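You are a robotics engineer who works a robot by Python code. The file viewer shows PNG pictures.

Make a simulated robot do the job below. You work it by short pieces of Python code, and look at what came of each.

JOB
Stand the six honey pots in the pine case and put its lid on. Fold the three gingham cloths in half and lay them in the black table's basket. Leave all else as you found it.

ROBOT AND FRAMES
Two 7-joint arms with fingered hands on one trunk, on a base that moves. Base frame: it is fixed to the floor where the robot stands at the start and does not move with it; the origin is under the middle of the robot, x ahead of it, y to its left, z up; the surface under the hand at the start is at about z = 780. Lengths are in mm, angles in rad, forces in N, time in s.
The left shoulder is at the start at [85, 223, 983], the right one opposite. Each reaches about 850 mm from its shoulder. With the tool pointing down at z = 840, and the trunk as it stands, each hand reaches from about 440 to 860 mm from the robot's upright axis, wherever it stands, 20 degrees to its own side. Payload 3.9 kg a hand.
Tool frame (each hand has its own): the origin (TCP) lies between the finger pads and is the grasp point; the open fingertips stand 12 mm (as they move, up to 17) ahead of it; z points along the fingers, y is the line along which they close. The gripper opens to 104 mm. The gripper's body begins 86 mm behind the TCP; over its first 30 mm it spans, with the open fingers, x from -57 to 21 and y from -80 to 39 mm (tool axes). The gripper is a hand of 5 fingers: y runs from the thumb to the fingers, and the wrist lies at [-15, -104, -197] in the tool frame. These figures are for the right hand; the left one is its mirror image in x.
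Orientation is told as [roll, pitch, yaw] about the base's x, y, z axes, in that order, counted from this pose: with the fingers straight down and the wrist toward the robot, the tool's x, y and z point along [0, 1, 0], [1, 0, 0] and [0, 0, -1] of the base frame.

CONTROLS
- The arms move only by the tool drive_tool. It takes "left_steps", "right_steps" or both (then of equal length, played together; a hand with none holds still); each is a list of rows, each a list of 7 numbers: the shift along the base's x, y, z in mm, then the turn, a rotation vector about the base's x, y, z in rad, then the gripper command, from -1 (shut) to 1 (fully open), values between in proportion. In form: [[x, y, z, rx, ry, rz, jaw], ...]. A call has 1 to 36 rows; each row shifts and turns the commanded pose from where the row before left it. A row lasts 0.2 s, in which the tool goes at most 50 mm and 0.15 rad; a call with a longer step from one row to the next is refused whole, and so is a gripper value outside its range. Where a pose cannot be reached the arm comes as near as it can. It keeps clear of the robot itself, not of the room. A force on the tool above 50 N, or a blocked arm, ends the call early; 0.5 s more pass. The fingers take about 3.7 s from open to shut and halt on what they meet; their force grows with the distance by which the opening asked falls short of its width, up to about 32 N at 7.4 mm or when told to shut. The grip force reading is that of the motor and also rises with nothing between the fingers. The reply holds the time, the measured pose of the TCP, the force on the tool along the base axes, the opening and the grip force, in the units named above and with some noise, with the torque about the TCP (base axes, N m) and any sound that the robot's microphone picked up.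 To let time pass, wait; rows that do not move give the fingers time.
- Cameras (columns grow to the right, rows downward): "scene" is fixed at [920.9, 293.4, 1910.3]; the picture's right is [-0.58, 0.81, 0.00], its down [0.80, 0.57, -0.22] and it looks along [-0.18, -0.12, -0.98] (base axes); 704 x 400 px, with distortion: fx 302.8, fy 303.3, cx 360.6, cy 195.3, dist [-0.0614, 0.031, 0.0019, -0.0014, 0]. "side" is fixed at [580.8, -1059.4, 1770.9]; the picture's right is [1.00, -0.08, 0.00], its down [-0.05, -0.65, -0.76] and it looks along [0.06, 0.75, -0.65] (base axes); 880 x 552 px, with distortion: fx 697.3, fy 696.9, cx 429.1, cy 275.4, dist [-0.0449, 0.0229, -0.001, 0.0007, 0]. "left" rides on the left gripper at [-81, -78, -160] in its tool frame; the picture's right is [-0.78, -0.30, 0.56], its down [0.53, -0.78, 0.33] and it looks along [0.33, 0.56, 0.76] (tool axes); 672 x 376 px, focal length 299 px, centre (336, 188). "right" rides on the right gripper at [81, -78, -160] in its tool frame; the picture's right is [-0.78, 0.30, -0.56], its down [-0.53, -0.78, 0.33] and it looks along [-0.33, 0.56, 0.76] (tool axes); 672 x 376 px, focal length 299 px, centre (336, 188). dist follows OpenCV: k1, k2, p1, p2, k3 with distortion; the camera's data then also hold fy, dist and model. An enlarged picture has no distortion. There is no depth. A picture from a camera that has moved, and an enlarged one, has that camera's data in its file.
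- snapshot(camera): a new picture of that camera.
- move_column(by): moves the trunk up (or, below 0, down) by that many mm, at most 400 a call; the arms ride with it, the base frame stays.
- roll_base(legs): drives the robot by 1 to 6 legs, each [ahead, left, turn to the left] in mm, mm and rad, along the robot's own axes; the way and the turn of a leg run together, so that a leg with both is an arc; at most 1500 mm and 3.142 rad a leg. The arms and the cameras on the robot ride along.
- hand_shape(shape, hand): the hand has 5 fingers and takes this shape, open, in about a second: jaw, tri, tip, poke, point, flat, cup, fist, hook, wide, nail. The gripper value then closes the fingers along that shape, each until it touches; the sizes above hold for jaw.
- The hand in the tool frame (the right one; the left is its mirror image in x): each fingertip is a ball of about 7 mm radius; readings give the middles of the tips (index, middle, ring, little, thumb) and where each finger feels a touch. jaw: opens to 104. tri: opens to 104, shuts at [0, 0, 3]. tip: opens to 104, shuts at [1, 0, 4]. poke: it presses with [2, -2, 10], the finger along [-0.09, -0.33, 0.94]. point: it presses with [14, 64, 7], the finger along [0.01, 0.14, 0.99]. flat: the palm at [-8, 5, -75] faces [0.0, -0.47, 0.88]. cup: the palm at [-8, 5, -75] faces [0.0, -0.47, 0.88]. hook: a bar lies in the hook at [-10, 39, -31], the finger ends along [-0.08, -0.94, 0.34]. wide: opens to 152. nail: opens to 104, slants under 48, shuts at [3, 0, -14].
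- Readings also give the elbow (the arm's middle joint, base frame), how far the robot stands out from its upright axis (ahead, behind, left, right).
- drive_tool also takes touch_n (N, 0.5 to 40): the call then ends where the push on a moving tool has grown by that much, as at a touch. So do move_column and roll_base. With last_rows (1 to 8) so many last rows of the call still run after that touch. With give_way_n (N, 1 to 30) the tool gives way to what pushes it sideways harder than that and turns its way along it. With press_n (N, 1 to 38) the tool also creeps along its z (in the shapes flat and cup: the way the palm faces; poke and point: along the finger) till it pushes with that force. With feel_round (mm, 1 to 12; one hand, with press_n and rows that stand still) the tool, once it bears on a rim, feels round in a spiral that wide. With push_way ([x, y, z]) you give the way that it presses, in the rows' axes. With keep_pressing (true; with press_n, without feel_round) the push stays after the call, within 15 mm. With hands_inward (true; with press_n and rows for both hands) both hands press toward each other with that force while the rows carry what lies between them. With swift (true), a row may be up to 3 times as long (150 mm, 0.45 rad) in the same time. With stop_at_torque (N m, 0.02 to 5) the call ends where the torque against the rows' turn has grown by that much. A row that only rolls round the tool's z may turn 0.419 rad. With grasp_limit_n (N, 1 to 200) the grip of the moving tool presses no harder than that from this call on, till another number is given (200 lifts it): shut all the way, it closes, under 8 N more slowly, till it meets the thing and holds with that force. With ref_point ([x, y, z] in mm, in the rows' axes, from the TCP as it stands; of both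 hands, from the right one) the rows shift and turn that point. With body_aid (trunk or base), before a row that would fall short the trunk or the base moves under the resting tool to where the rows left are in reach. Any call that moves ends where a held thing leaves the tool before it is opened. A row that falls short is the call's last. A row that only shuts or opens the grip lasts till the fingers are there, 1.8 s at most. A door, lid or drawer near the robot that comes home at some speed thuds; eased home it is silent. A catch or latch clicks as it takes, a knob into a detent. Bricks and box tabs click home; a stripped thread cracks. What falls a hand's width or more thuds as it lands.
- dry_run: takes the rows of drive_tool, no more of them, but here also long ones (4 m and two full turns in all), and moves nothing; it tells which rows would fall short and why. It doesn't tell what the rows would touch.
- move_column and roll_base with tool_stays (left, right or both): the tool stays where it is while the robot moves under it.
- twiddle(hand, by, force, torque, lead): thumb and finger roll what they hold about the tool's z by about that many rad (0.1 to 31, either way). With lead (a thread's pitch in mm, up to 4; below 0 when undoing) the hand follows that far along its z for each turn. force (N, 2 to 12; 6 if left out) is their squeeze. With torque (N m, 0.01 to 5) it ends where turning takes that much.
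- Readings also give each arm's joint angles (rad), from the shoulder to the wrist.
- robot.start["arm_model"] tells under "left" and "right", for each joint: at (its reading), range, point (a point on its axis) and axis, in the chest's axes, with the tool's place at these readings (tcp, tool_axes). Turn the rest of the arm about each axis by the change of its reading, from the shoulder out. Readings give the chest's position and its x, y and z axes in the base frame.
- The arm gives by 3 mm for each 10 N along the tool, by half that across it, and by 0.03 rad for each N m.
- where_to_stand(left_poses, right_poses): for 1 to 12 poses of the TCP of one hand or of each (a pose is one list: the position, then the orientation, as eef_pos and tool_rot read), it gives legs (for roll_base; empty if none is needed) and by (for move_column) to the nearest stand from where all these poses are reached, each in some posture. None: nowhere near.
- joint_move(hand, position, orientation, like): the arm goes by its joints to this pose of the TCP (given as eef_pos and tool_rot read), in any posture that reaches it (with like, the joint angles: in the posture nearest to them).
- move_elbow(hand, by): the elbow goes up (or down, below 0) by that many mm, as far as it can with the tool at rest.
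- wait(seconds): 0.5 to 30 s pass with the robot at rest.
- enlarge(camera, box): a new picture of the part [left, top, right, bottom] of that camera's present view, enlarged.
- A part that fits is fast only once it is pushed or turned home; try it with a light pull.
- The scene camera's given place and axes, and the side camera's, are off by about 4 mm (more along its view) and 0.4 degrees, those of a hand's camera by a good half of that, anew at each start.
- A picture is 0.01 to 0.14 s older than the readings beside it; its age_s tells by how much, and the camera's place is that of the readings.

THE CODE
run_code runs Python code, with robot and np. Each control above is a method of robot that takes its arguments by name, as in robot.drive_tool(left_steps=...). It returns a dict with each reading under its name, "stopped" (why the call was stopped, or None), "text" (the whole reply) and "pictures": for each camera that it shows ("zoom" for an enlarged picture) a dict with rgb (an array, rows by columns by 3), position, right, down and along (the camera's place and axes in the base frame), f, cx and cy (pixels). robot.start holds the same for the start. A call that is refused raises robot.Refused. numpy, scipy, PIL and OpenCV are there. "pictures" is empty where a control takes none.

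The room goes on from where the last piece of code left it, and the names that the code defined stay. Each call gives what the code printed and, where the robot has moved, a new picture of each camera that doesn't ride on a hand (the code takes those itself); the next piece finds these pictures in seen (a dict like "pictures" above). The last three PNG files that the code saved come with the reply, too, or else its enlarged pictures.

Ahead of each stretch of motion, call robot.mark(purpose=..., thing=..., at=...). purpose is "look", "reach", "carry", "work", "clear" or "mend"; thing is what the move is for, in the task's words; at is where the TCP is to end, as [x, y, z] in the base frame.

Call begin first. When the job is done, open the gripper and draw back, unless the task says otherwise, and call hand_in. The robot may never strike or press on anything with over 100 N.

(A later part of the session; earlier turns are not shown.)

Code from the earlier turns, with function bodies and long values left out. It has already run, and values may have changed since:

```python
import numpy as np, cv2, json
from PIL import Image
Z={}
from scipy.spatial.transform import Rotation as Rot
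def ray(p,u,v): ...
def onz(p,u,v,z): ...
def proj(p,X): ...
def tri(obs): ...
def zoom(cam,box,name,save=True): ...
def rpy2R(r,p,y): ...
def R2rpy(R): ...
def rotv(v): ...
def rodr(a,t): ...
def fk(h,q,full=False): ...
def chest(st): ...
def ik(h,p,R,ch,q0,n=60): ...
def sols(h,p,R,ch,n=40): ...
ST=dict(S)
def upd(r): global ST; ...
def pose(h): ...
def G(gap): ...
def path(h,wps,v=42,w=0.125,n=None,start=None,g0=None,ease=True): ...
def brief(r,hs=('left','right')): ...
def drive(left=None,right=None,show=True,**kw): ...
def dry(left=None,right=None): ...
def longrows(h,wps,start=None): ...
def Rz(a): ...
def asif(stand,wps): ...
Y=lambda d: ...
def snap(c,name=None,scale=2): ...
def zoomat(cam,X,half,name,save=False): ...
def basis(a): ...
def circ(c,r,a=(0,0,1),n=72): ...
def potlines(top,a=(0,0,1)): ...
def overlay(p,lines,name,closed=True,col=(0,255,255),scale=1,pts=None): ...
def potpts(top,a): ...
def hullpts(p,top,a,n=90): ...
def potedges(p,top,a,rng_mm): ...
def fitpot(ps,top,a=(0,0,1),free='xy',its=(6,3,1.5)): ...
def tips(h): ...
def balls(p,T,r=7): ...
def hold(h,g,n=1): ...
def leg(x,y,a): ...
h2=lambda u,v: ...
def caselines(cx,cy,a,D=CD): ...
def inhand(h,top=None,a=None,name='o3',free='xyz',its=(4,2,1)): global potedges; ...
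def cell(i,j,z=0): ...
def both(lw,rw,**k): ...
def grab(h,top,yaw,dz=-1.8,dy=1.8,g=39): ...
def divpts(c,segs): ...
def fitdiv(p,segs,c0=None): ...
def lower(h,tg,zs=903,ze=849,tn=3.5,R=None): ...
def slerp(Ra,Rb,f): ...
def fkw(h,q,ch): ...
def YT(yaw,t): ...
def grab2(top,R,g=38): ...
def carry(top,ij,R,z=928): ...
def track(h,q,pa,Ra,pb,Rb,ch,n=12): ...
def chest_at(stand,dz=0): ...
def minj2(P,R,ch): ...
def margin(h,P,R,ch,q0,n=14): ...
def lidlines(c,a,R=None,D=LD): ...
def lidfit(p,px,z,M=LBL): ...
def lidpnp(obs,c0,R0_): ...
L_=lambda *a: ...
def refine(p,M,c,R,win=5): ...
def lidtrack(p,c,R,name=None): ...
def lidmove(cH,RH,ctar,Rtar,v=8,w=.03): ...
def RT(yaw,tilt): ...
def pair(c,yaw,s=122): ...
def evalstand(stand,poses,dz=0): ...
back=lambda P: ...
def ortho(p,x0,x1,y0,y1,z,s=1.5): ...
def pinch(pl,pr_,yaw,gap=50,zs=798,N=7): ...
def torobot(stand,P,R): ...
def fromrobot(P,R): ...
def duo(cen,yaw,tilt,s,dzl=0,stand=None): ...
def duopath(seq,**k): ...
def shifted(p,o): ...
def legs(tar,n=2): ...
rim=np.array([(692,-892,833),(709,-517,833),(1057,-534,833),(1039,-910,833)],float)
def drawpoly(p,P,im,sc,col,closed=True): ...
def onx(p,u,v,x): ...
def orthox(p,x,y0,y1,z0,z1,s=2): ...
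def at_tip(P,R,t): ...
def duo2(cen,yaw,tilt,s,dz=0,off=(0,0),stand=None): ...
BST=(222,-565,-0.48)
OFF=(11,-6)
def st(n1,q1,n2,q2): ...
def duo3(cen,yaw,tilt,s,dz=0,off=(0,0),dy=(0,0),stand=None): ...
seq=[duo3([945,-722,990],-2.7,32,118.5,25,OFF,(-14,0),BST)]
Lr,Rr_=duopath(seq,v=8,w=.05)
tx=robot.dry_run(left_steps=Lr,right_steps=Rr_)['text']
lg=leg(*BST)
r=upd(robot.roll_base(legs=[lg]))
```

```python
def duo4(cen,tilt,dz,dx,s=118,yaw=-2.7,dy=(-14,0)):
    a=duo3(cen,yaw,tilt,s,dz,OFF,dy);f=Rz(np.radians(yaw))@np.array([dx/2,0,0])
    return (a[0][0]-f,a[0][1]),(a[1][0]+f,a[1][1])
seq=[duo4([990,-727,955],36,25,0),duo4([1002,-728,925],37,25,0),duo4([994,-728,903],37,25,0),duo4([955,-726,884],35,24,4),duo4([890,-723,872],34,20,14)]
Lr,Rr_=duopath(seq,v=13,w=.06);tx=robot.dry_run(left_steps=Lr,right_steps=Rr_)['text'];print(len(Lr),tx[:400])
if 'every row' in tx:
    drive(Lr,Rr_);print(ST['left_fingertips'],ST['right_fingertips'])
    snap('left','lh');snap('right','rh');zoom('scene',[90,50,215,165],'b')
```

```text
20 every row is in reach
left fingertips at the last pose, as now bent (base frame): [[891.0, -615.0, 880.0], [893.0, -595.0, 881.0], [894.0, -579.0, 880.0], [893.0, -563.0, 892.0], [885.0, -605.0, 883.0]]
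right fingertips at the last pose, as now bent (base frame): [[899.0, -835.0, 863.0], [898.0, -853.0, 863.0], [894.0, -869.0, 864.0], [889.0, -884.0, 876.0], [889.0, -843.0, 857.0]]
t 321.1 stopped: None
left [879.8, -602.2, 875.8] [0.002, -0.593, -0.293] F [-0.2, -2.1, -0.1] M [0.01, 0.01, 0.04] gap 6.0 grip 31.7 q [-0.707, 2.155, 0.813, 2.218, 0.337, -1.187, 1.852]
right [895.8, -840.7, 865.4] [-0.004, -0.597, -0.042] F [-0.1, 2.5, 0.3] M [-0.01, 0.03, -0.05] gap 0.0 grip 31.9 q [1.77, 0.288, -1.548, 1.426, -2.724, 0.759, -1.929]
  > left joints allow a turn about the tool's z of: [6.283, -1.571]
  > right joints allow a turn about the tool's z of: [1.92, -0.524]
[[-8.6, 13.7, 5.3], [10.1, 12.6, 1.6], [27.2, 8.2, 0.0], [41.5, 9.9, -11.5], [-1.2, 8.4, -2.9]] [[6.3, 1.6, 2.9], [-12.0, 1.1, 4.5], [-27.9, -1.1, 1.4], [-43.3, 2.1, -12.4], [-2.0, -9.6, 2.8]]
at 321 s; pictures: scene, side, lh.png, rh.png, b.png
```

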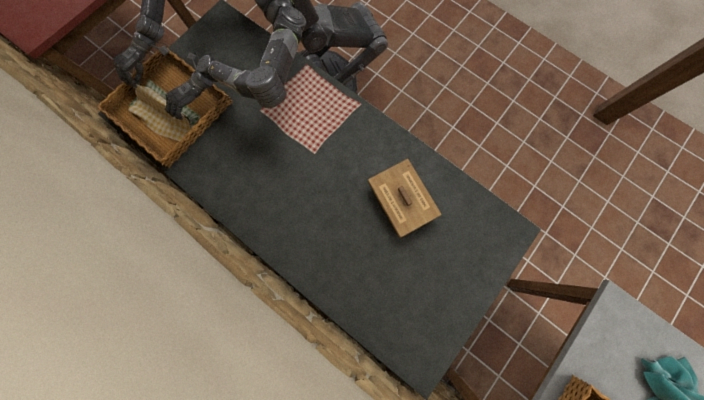

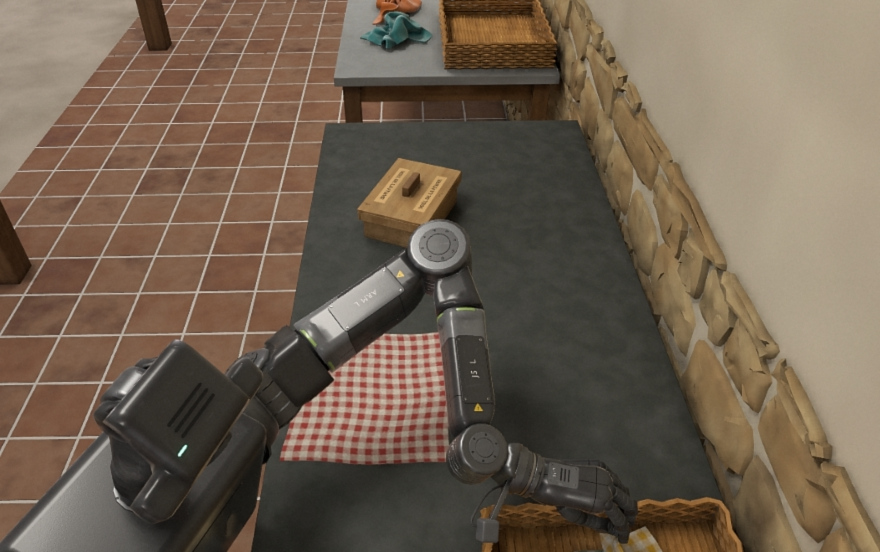

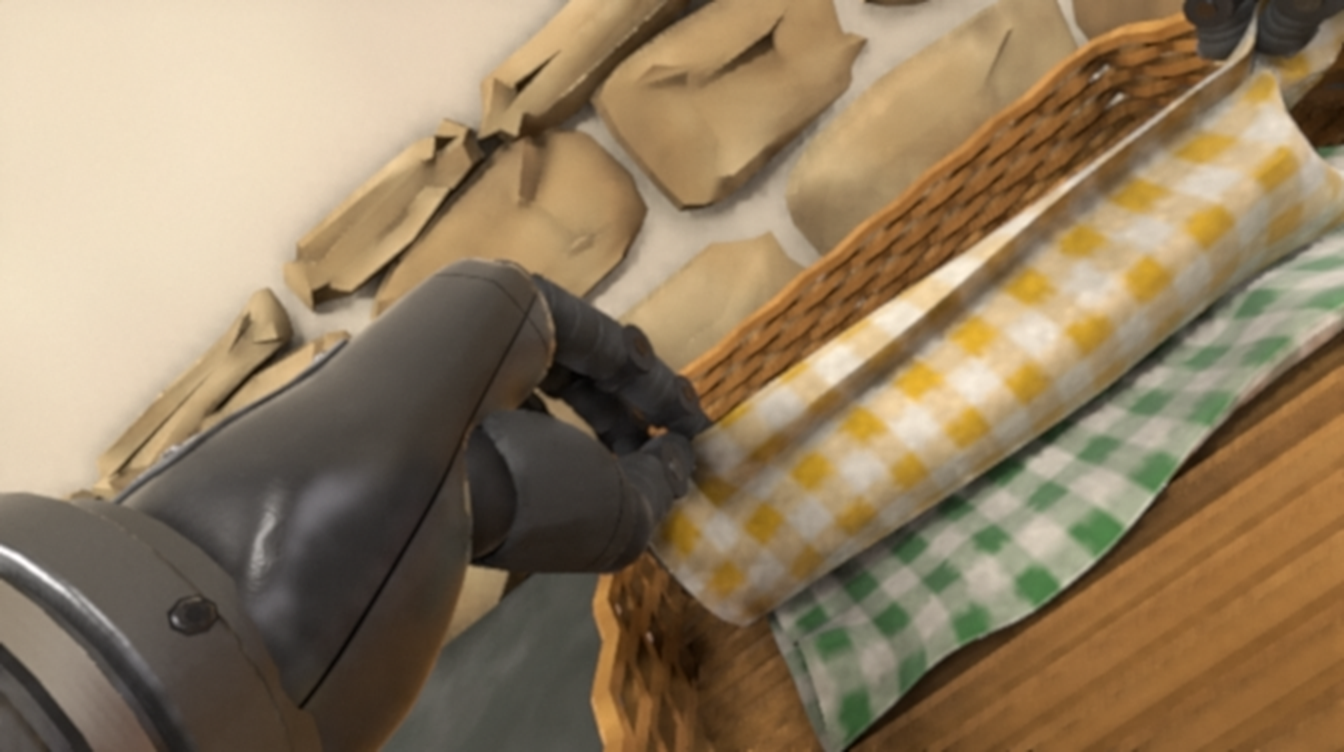

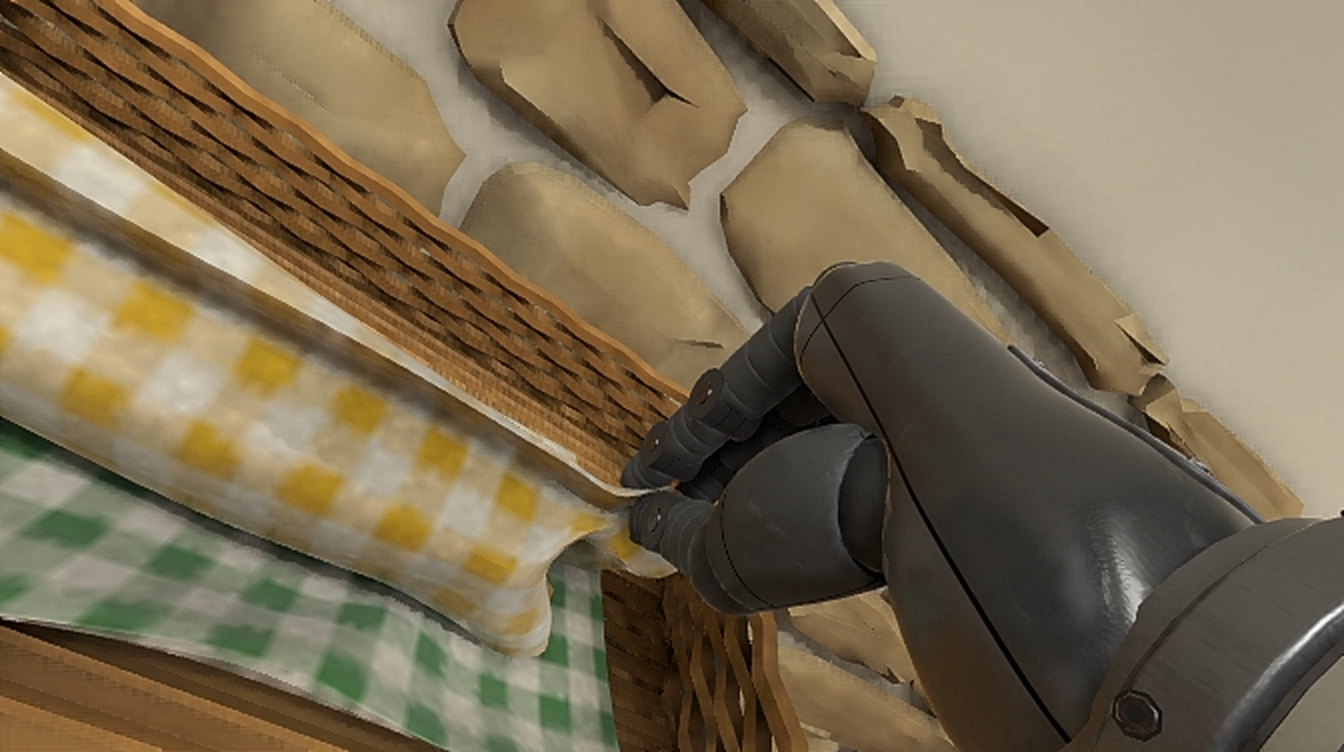

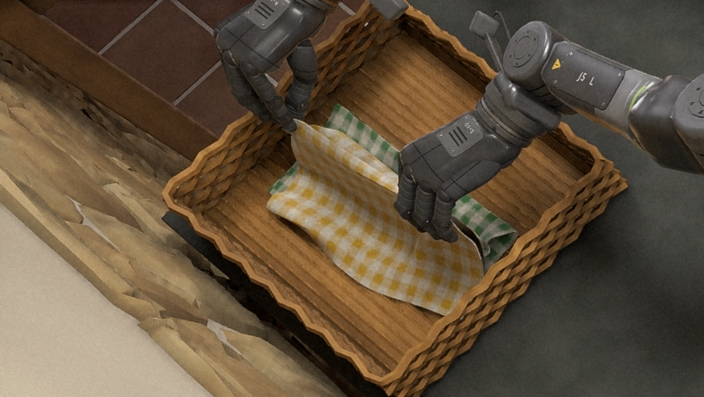

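```python
zoom('right',[200,230,360,376],'d');zoom('scene',[120,72,175,122],'e');zoom('left',[560,0,672,130],'c')
```

```text
at 321 s; pictures: d.png, e.png, c.png
```

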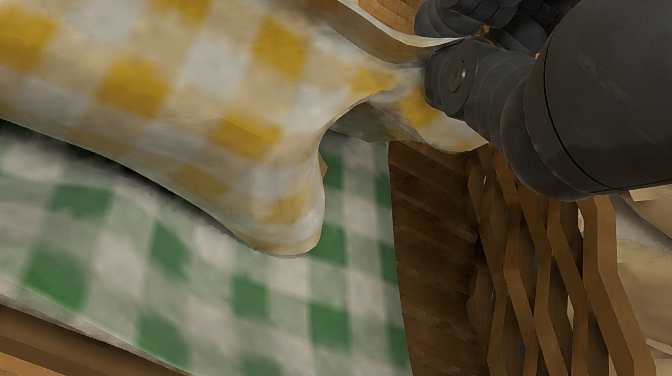

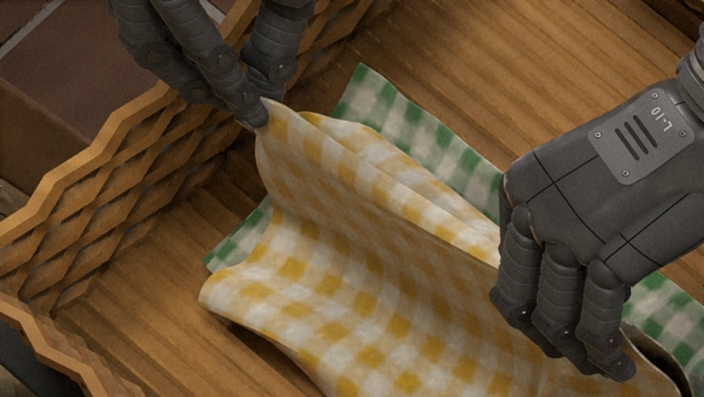

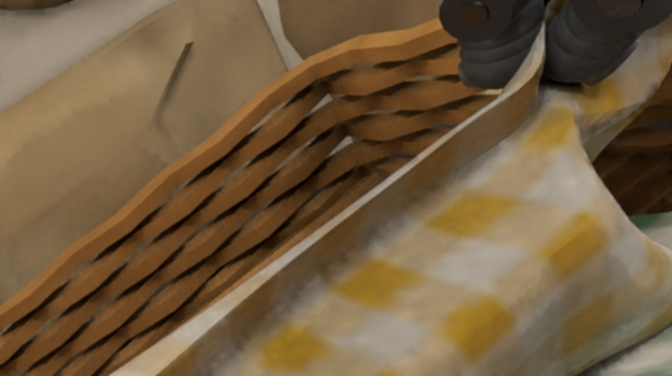

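```python
pr_,Rr=pose('right')
Rn=Rz(np.radians(-8))@Rot.from_rotvec([np.radians(-20),0,0]).as_matrix()@Rr
pp=pr_+Rr@np.array([-2,-4,3.]);tgt=pp+[0,0.5,6]-Rn@np.array([-2,-4,3.])
Rr_=path('right',[(tgt,Rn)],v=10,w=.07)
tx=robot.dry_run(right_steps=Rr_)['text'];print(len(Rr_),tx[:400])
if 'every row' in tx:
    robot.mark(purpose='work',thing='yellow gingham cloth',at=tgt.round().tolist())
    drive(None,Rr_);print(ST['right_fingertips'],ST['left_contact_force'])
    snap('left','lh');snap('right','rh');zoom('scene',[120,72,175,122],'e')
```

```text
8 every row is in reach
right fingertips at the last pose, as now bent (base frame): [[900.0, -835.0, 867.0], [897.0, -852.0, 872.0], [891.0, -866.0, 879.0], [884.0, -874.0, 895.0], [889.0, -843.0, 863.0]]
t 323.2 stopped: None
right [896.6, -838.0, 870.3] [-0.412, -0.571, 0.047] F [-0.2, 3.1, 0.5] M [0.08, 0.03, 0.03] gap 0.0 grip 32.2 q [1.852, 0.145, -1.663, 1.4, -2.824, 1.063, -1.991]
  > right joints allow a turn about the tool's z of: [1.396, -0.698]
[[6.6, 0.5, 4.1], [-12.0, 1.1, 4.5], [-27.9, -1.1, 1.4], [-43.3, 2.1, -12.4], [-1.4, -8.4, 2.9]] [0.0, -3.2, -0.2]
at 323 s; pictures: scene, side, lh.png, rh.png, e.png
```

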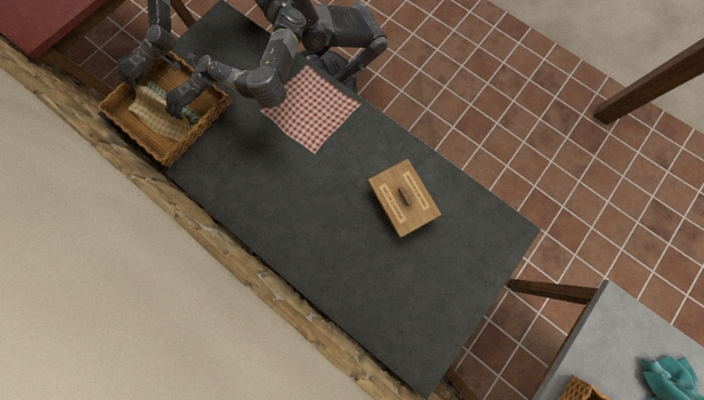

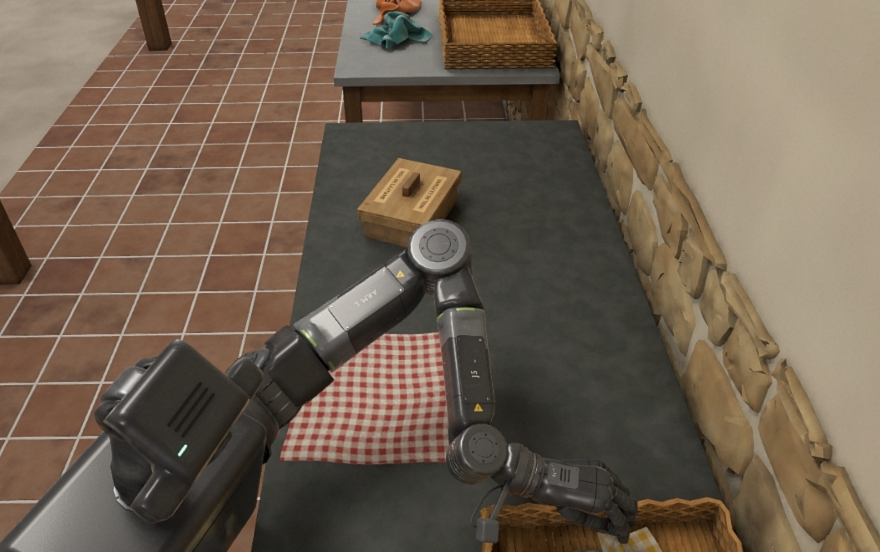

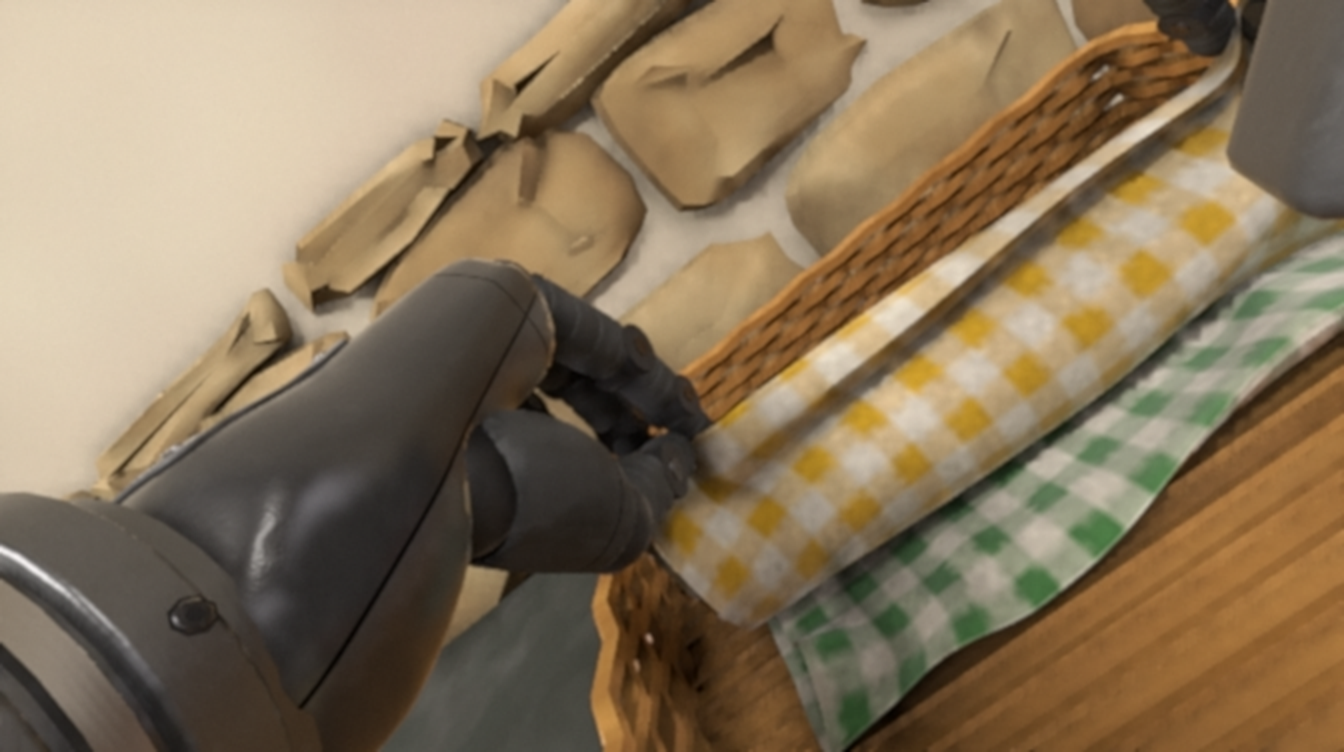

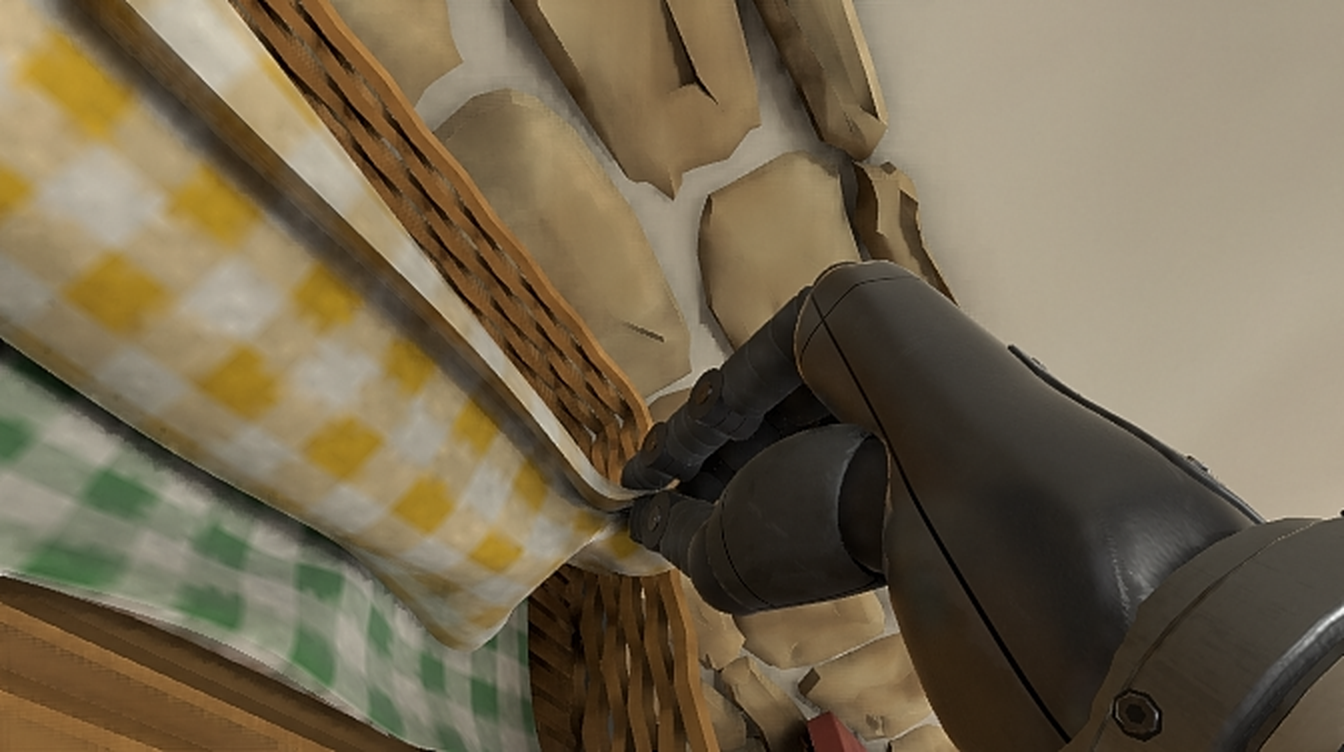

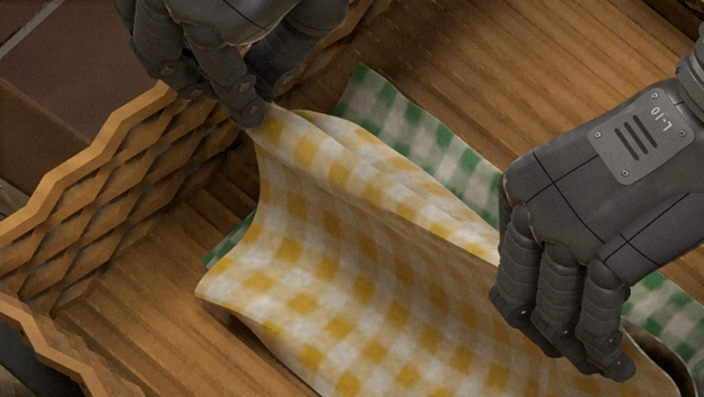

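```python
def rollR(a,roll,yaw):
    (pl,Rl),(pr_,Rr)=a;Rn=Rz(np.radians(yaw))@Rot.from_rotvec([np.radians(roll),0,0]).as_matrix()@Rr;t=np.array([-2,-4,3.])
    return (pl,Rl),(pr_+Rr@t-Rn@t,Rn)
seq=[rollR(duo4([862,-721,850],33,10,22,s=117.5),-14,-5),rollR(duo4([838,-719,824],32,2,25,s=117),-8,-3)]
Lr,Rr_=duopath(seq,v=11,w=.05);tx=robot.dry_run(left_steps=Lr,right_steps=Rr_)['text'];print(len(Lr),tx[:400])
if 'every row' in tx:
    robot.mark(purpose='carry',thing='yellow gingham cloth',at=[838,-719,824])
    drive(Lr,Rr_);print(ST['left_fingertips'],ST['right_fingertips'])
    snap('left','lh');snap('right','rh');zoom('scene',[100,60,210,160],'b',False)
    Image.fromarray(ortho(Z['b'],720,1070,-920,-500,795,s=2.2)).save('o1.png')
```

```text
10 every row is in reach
left fingertips at the last pose, as now bent (base frame): [[833.0, -612.0, 822.0], [836.0, -592.0, 824.0], [836.0, -575.0, 823.0], [836.0, -559.0, 835.0], [827.0, -602.0, 826.0]]
right fingertips at the last pose, as now bent (base frame): [[854.0, -832.0, 822.0], [852.0, -850.0, 825.0], [847.0, -865.0, 829.0], [841.0, -878.0, 843.0], [844.0, -840.0, 819.0]]
t 325.7 stopped: None
left [822.3, -599.0, 820.4] [-0.002, -0.567, -0.286] F [0.6, -3.3, 0.1] M [-0.02, 0.02, 0.03] gap 6.0 grip 31.9 q [-0.845, 2.192, 0.775, 2.374, 0.197, -1.384, 2.007]
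right [849.5, -837.0, 825.9] [-0.176, -0.555, -0.012] F [-0.4, 2.7, 0.5] M [0.07, 0.03, 0.05] gap 0.0 grip 31.7 q [1.751, 0.319, -1.632, 1.621, -2.854, 0.997, -1.864]
  > left joints allow a turn about the tool's z of: [6.109, -1.222]
  > right joints allow a turn about the tool's z of: [2.269, -0.698]
[[-8.6, 13.7, 5.3], [10.1, 12.6, 1.6], [27.2, 8.2, 0.0], [41.5, 9.9, -11.5], [-1.2, 8.4, -2.9]] [[6.9, 0.7, 3.1], [-12.0, 1.1, 4.5], [-27.9, -1.1, 1.4], [-43.3, 2.1, -12.4], [-1.4, -8.4, 2.9]]
at 326 s; pictures: scene, side, lh.png, rh.png, o1.png
```

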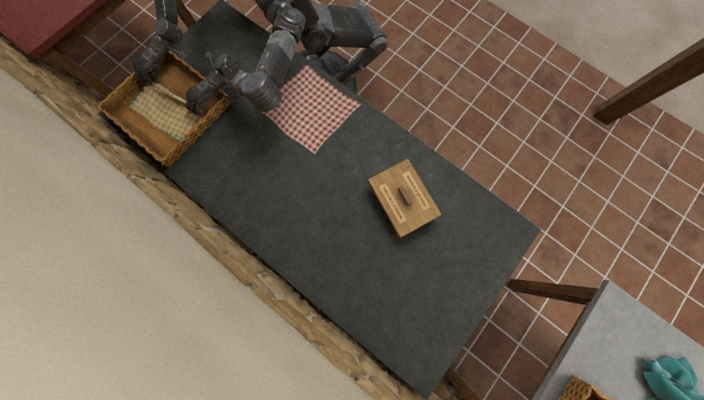

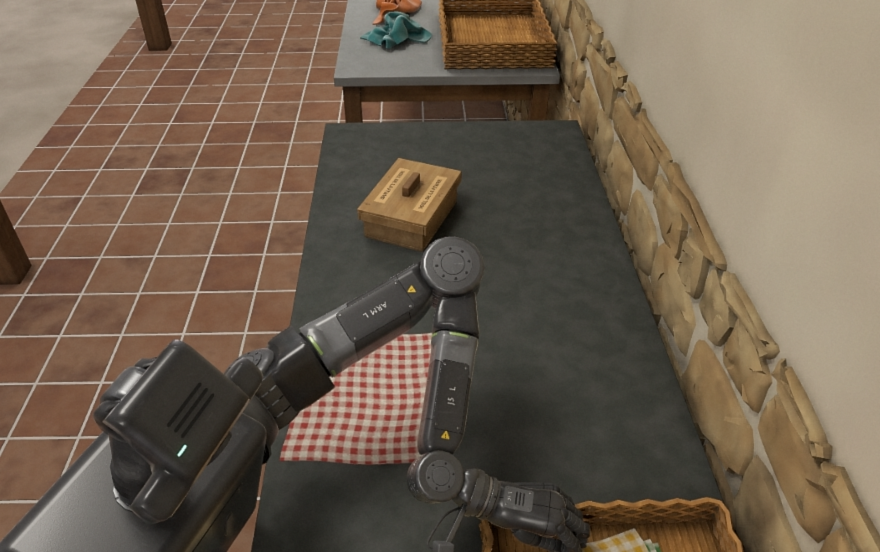

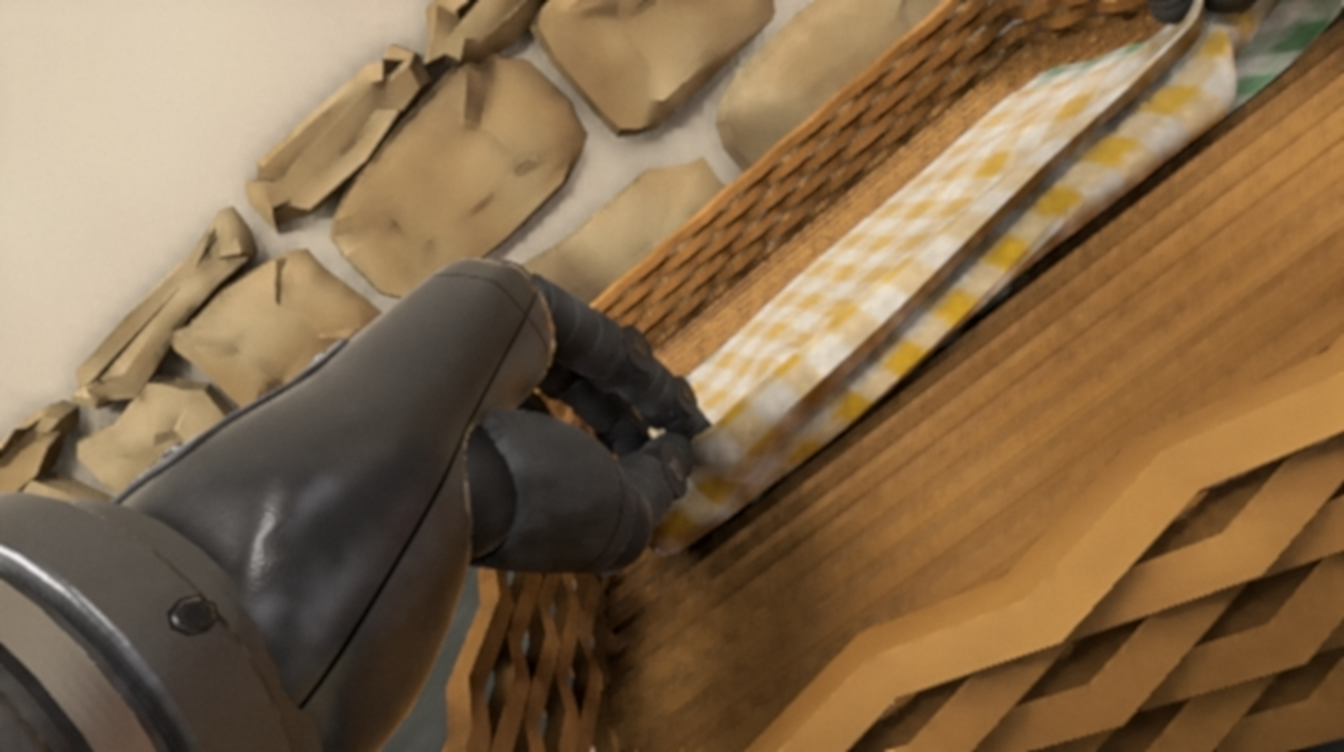

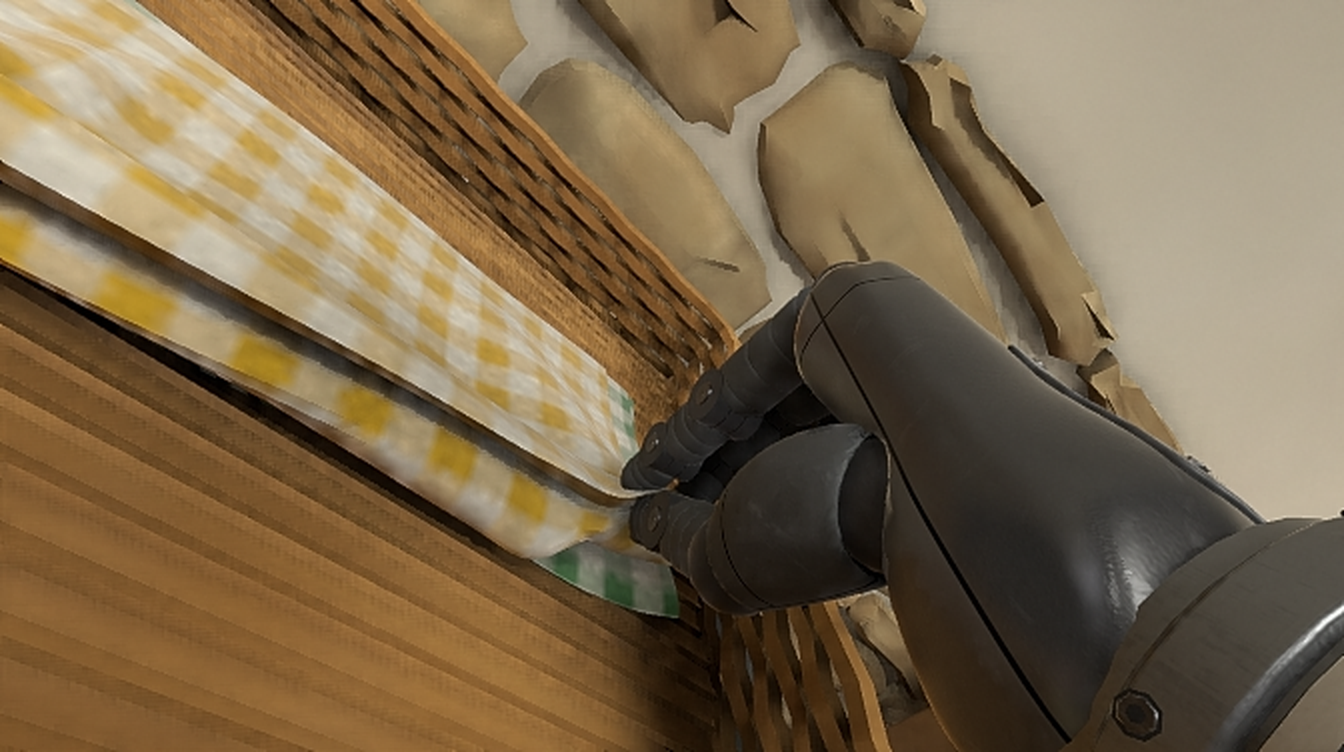

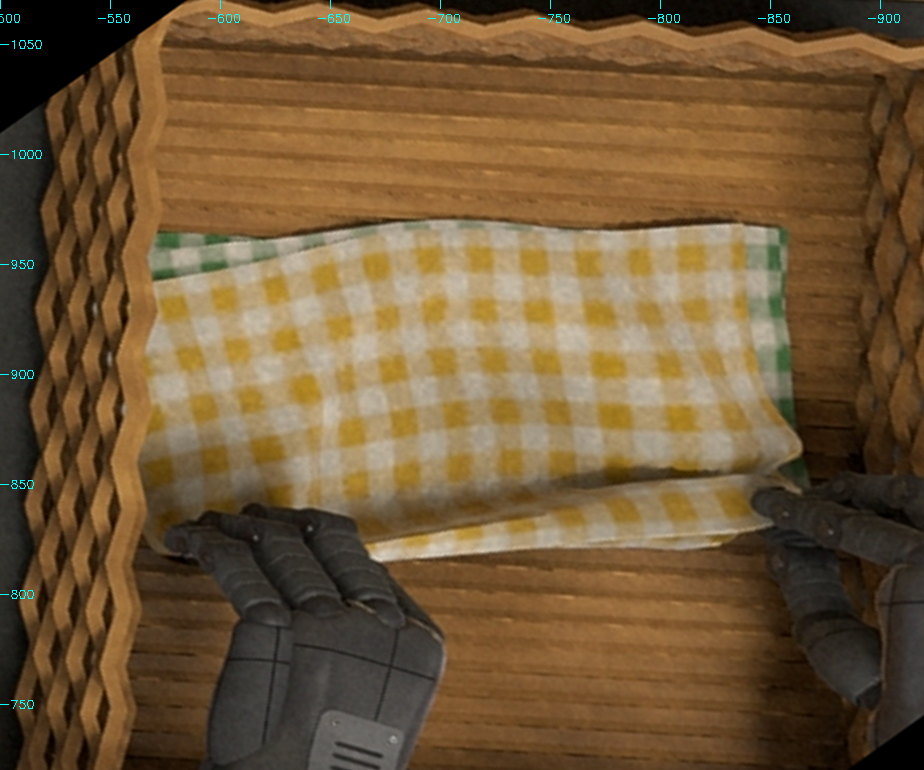

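```python
robot.mark(purpose='clear',thing='yellow gingham cloth',at=[815,-720,890])
g=G(34)
rowsL=[[-2,-1.5,0,0,0,0,-1]]+[[-2,0,0.6,0,0,0,g]]*5
rowsR=[[-2,1.5,0,0,0,0,-1]]+[[-3,0,0.6,0,0,0,g]]*5
pl,Rl=pose('left');pr_,Rr=pose('right')
sl=(pl+np.sum(rowsL,0)[:3],Rl);sr=(pr_+np.sum(rowsR,0)[:3],Rr)
a2=duo([808,-720,892],-3.5,6,116)
L2=path('left',[(sl[0]+[0,0,28],slerp(Rl,a2[0][1],.2),G(45)),(*a2[0],G(56))],start=sl,g0=g,v=22,w=.09,n=9)
R2=path('right',[(sr[0]+[-8,0,28],slerp(Rr,a2[1][1],.2),G(45)),(*a2[1],G(56))],start=sr,g0=g,v=22,w=.09,n=9)
tx=robot.dry_run(left_steps=rowsL+L2,right_steps=rowsR+R2)['text'];print(tx[:100])
if 'every row' in tx:
    drive(rowsL+L2,rowsR+R2)
    snap('left','lh');snap('right','rh');zoom('scene',[100,60,210,160],'b',False)
    Image.fromarray(ortho(Z['b'],720,1070,-920,-500,795,s=2.2)).save('o1.png')
```

```text
every row is in reach
left fingertips at the last pose, as now bent (base frame): [[829.0, -614.0, 8
t 329.1 stopped: None
left [814.0, -604.2, 891.3] [0.002, -0.096, -0.061] F [0.1, -0.1, 0.1] M [0.0, 0.05, 0.01] gap 54.2 grip 0.0 q [-0.595, 2.302, 1.009, 2.105, 1.208, -1.372, 1.67]
right [800.7, -836.0, 892.6] [0.007, -0.103, -0.059] F [0.1, 0.0, 0.5] M [0.0, 0.03, 0.0] gap 54.0 grip 0.1 q [1.976, 0.33, -1.501, 1.506, -1.983, 1.157, -2.288]
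  > left joints allow a turn about the tool's z of: [3.142, -1.047]
  > right joints allow a turn about the tool's z of: [1.745, -0.349]
at 329 s; pictures: scene, side, lh.png, rh.png, o1.png
```

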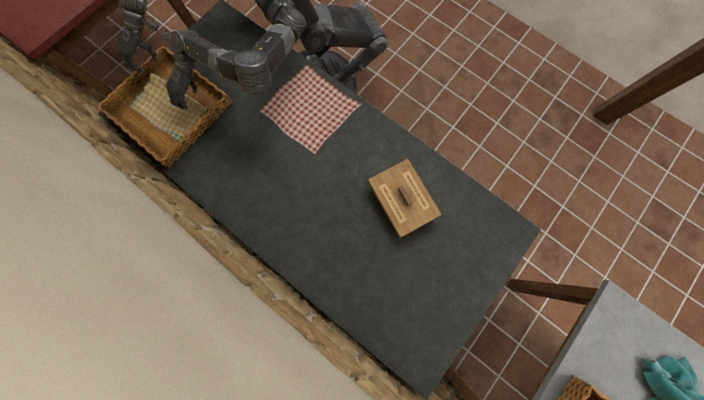

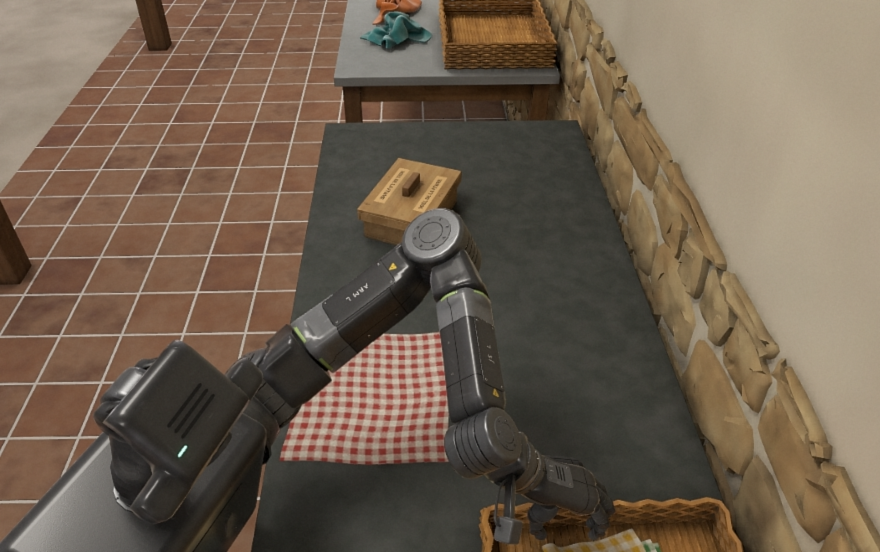

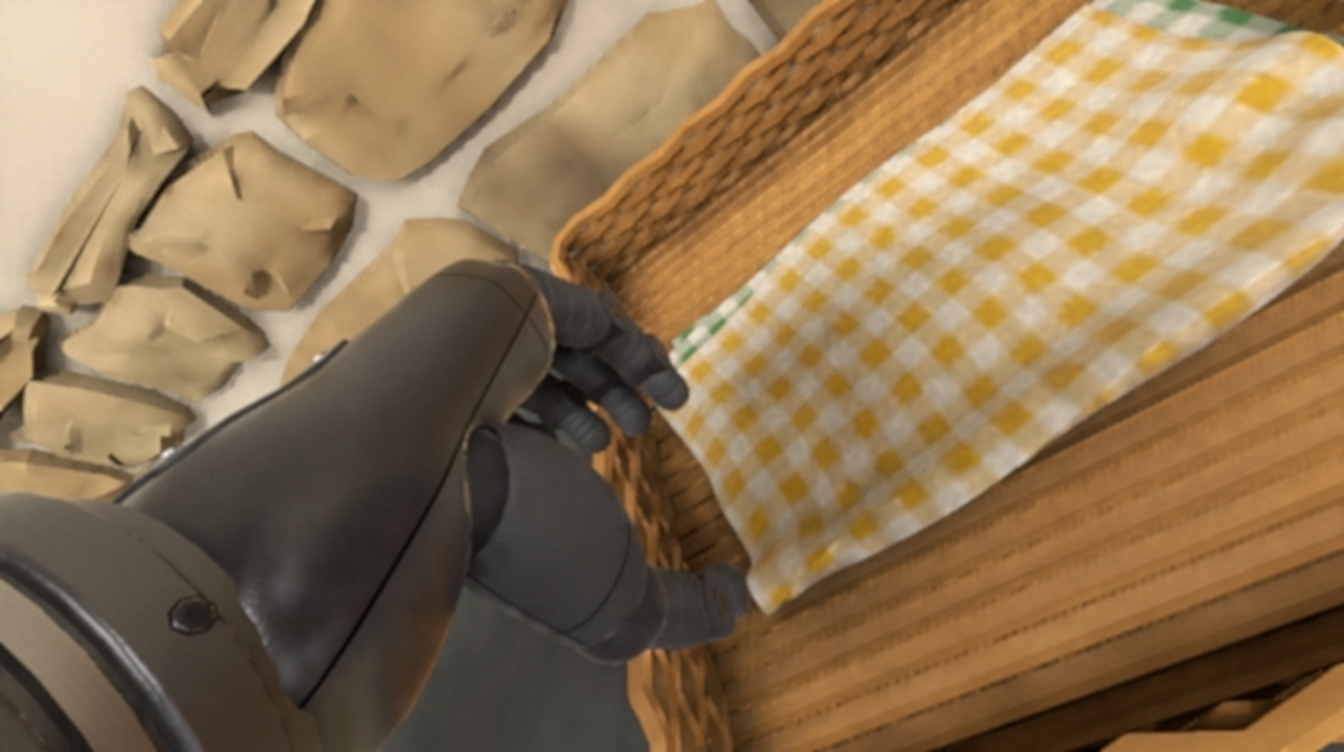

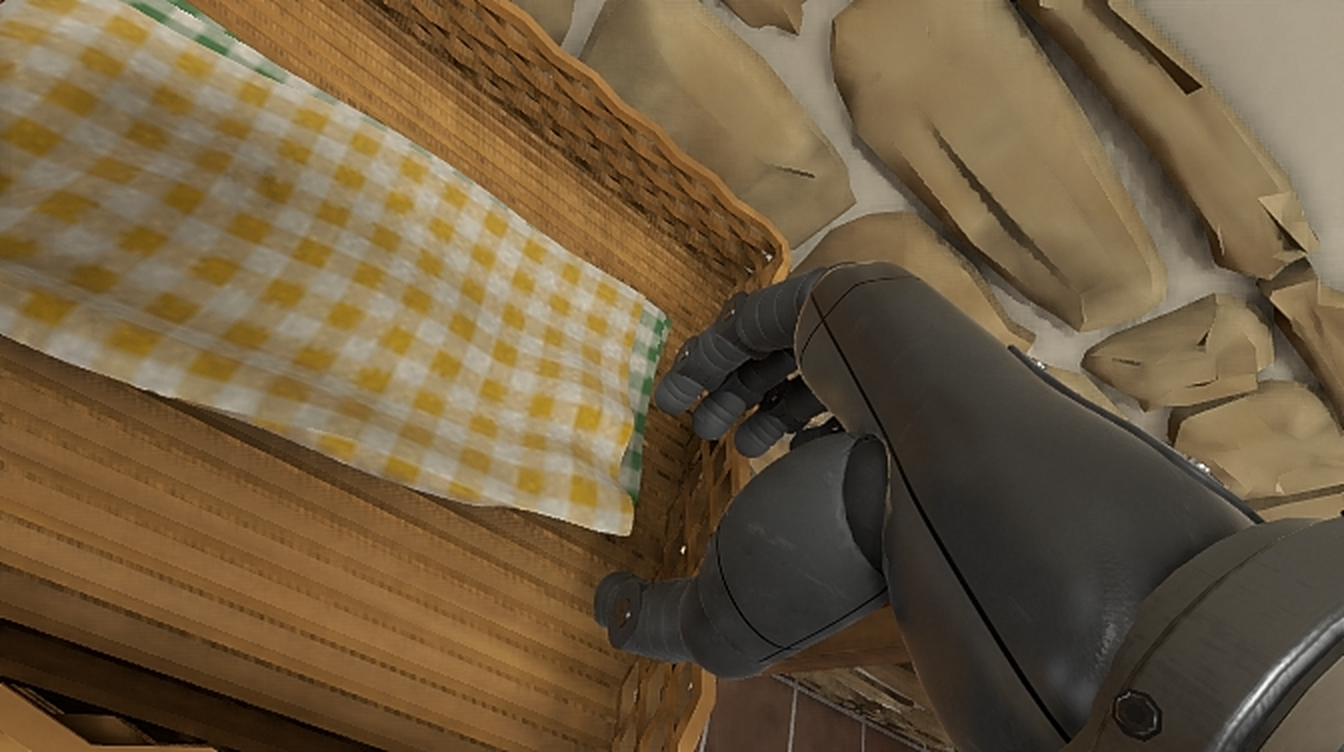

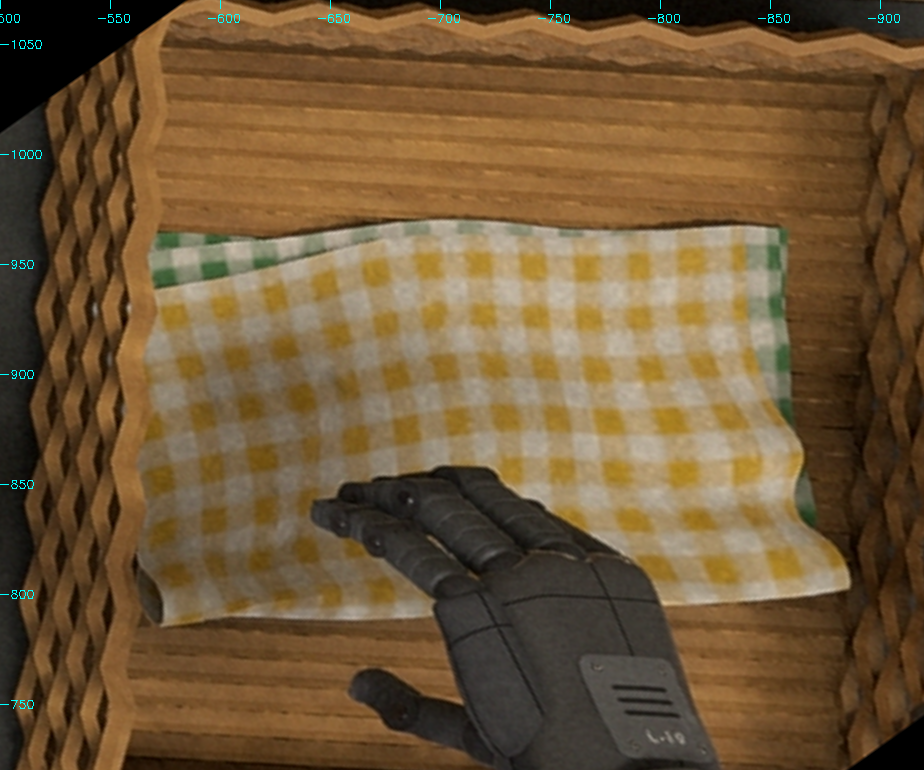

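```python
for z in (795,802):
    print(z,'L',[onz(Z['lh'],*h2(*q),z).round() for q in((768,612),(850,568),(950,512),(1050,450))],'R',[onz(Z['rh'],*h2(*q),z).round() for q in((630,535),(560,517),(450,502),(350,463))])
Image.fromarray(np.concatenate([ortho(Z['lh'],740,1000,-920,-520,800,s=2),ortho(Z['rh'],740,1000,-920,-520,800,s=2)],1)).save('o1.png')
zoom('side',[520,500,603,552],'a')
zoom('scene',[170,100,215,140],'c')
```

```text
795 L [array([ 800., -575.,  795.]), array([ 799., -617.,  795.]), array([ 798., -662.,  795.]), array([ 800., -704.,  795.])] R [array([ 827., -879.,  795.]), array([ 821., -842.,  795.]), array([ 806., -794.,  795.]), array([ 804., -753.,  795.])]
802 L [array([ 797., -578.,  802.]), array([ 796., -618.,  802.]), array([ 796., -663.,  802.]), array([ 797., -704.,  802.])] R [array([ 824., -875.,  802.]), array([ 818., -839.,  802.]), array([ 804., -792.,  802.]), array([ 802., -753.,  802.])]
at 329 s; pictures: o1.png, a.png, c.png
```

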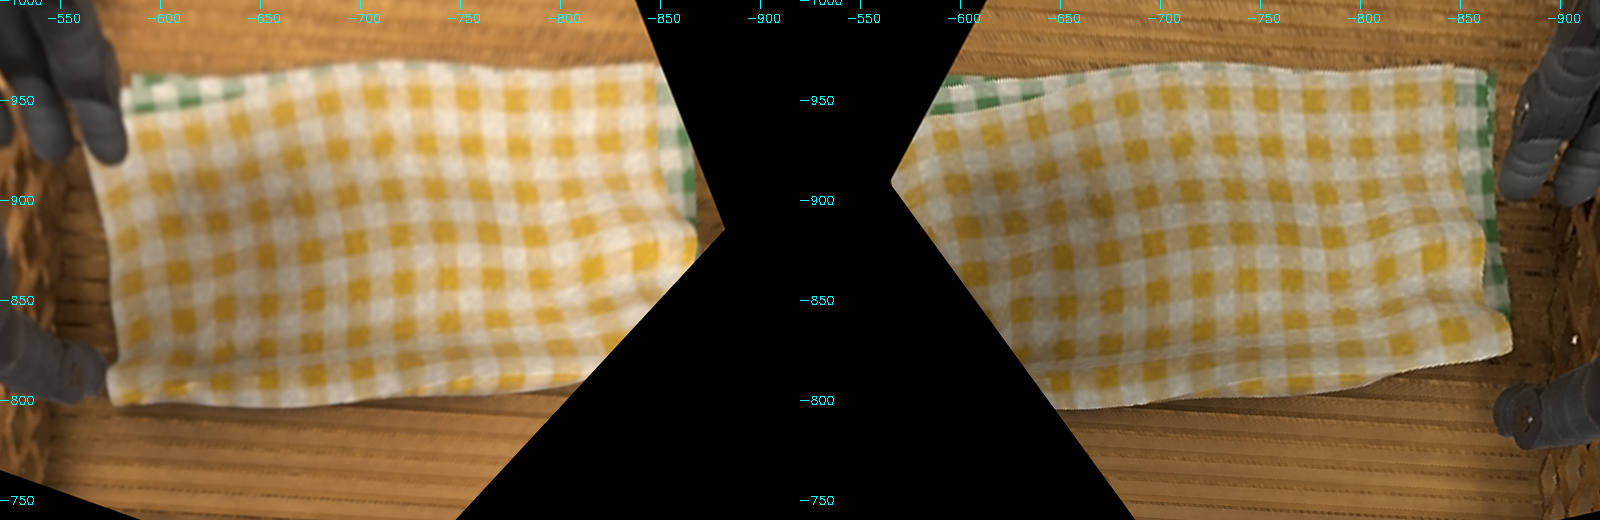

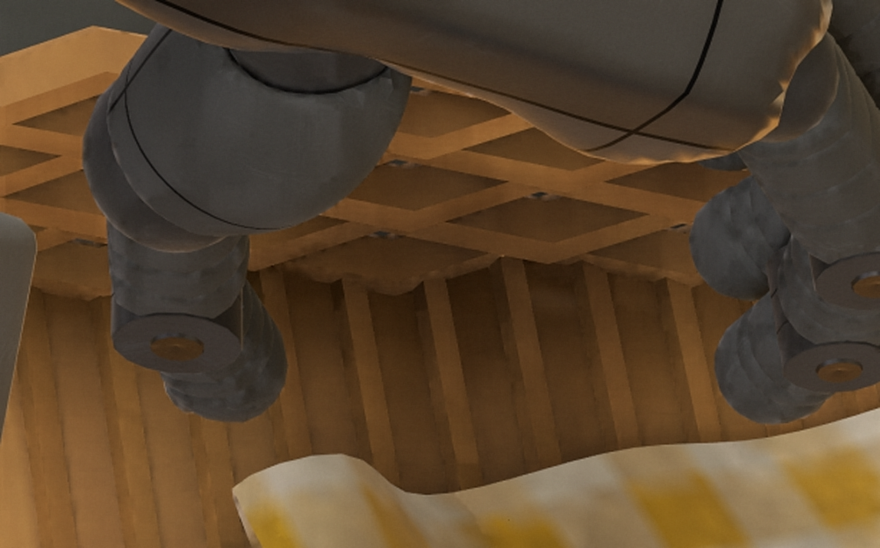

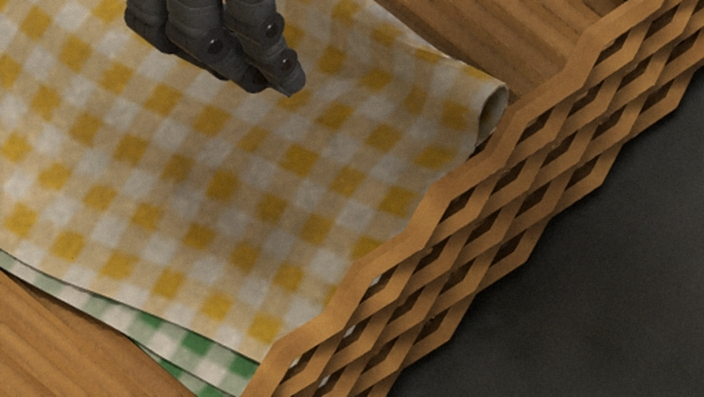

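```python
robot.mark(purpose='mend',thing='yellow gingham cloth',at=[812,-722,801])
R=RT(0,0);gl,gr=G(28),G(23)
Lr,Rr_=both([([806,-607,845],R,gl),([806,-607,803],R,gl)],[([811.5,-838,845],R,gr),([812,-838,802.5],R,gr)],v=14)
tx=robot.dry_run(left_steps=Lr,right_steps=Rr_)['text'];print(len(Lr),tx[:40])
if 'every row' in tx:
    r=drive(Lr,Rr_);print(tips('left').round(),tips('right').round())
    snap('left','lh');snap('right','rh');zoom('scene',[100,60,210,160],'b',False)
    Image.fromarray(ortho(Z['b'],720,1070,-920,-500,795,s=2.2)).save('o1.png')
```

```text
9 every row is in reach
left fingertips at
t 331.4 stopped: None
left [806.7, -606.6, 802.2] [-0.002, 0.002, -0.002] F [0.1, 0.3, 0.4] M [-0.05, 0.07, -0.01] gap 26.0 grip 0.1 q [-0.756, 2.347, 0.922, 2.093, 1.121, -1.292, 1.836]
right [812.5, -838.8, 801.5] [0.0, 0.0, -0.005] F [0.3, 0.0, 0.6] M [-0.02, 0.06, 0.0] gap 22.0 grip 0.1 q [1.843, 0.274, -1.564, 1.374, -1.977, 1.066, -2.41]
  > left joints allow a turn about the tool's z of: [3.142, -1.047]
  > right joints allow a turn about the tool's z of: [1.745, -0.349]
[[ 827. -612.  798.]
 [ 828. -596.  798.]
 [ 829. -578.  802.]
 [ 831. -565.  814.]
 [ 785. -607.  799.]] [[ 831. -834.  797.]
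 [ 831. -850.  798.]
 [ 832. -866.  802.]
 [ 834. -881.  814.]
 [ 794. -839.  799.]]
at 331 s; pictures: scene, side, lh.png, rh.png, o1.png
```

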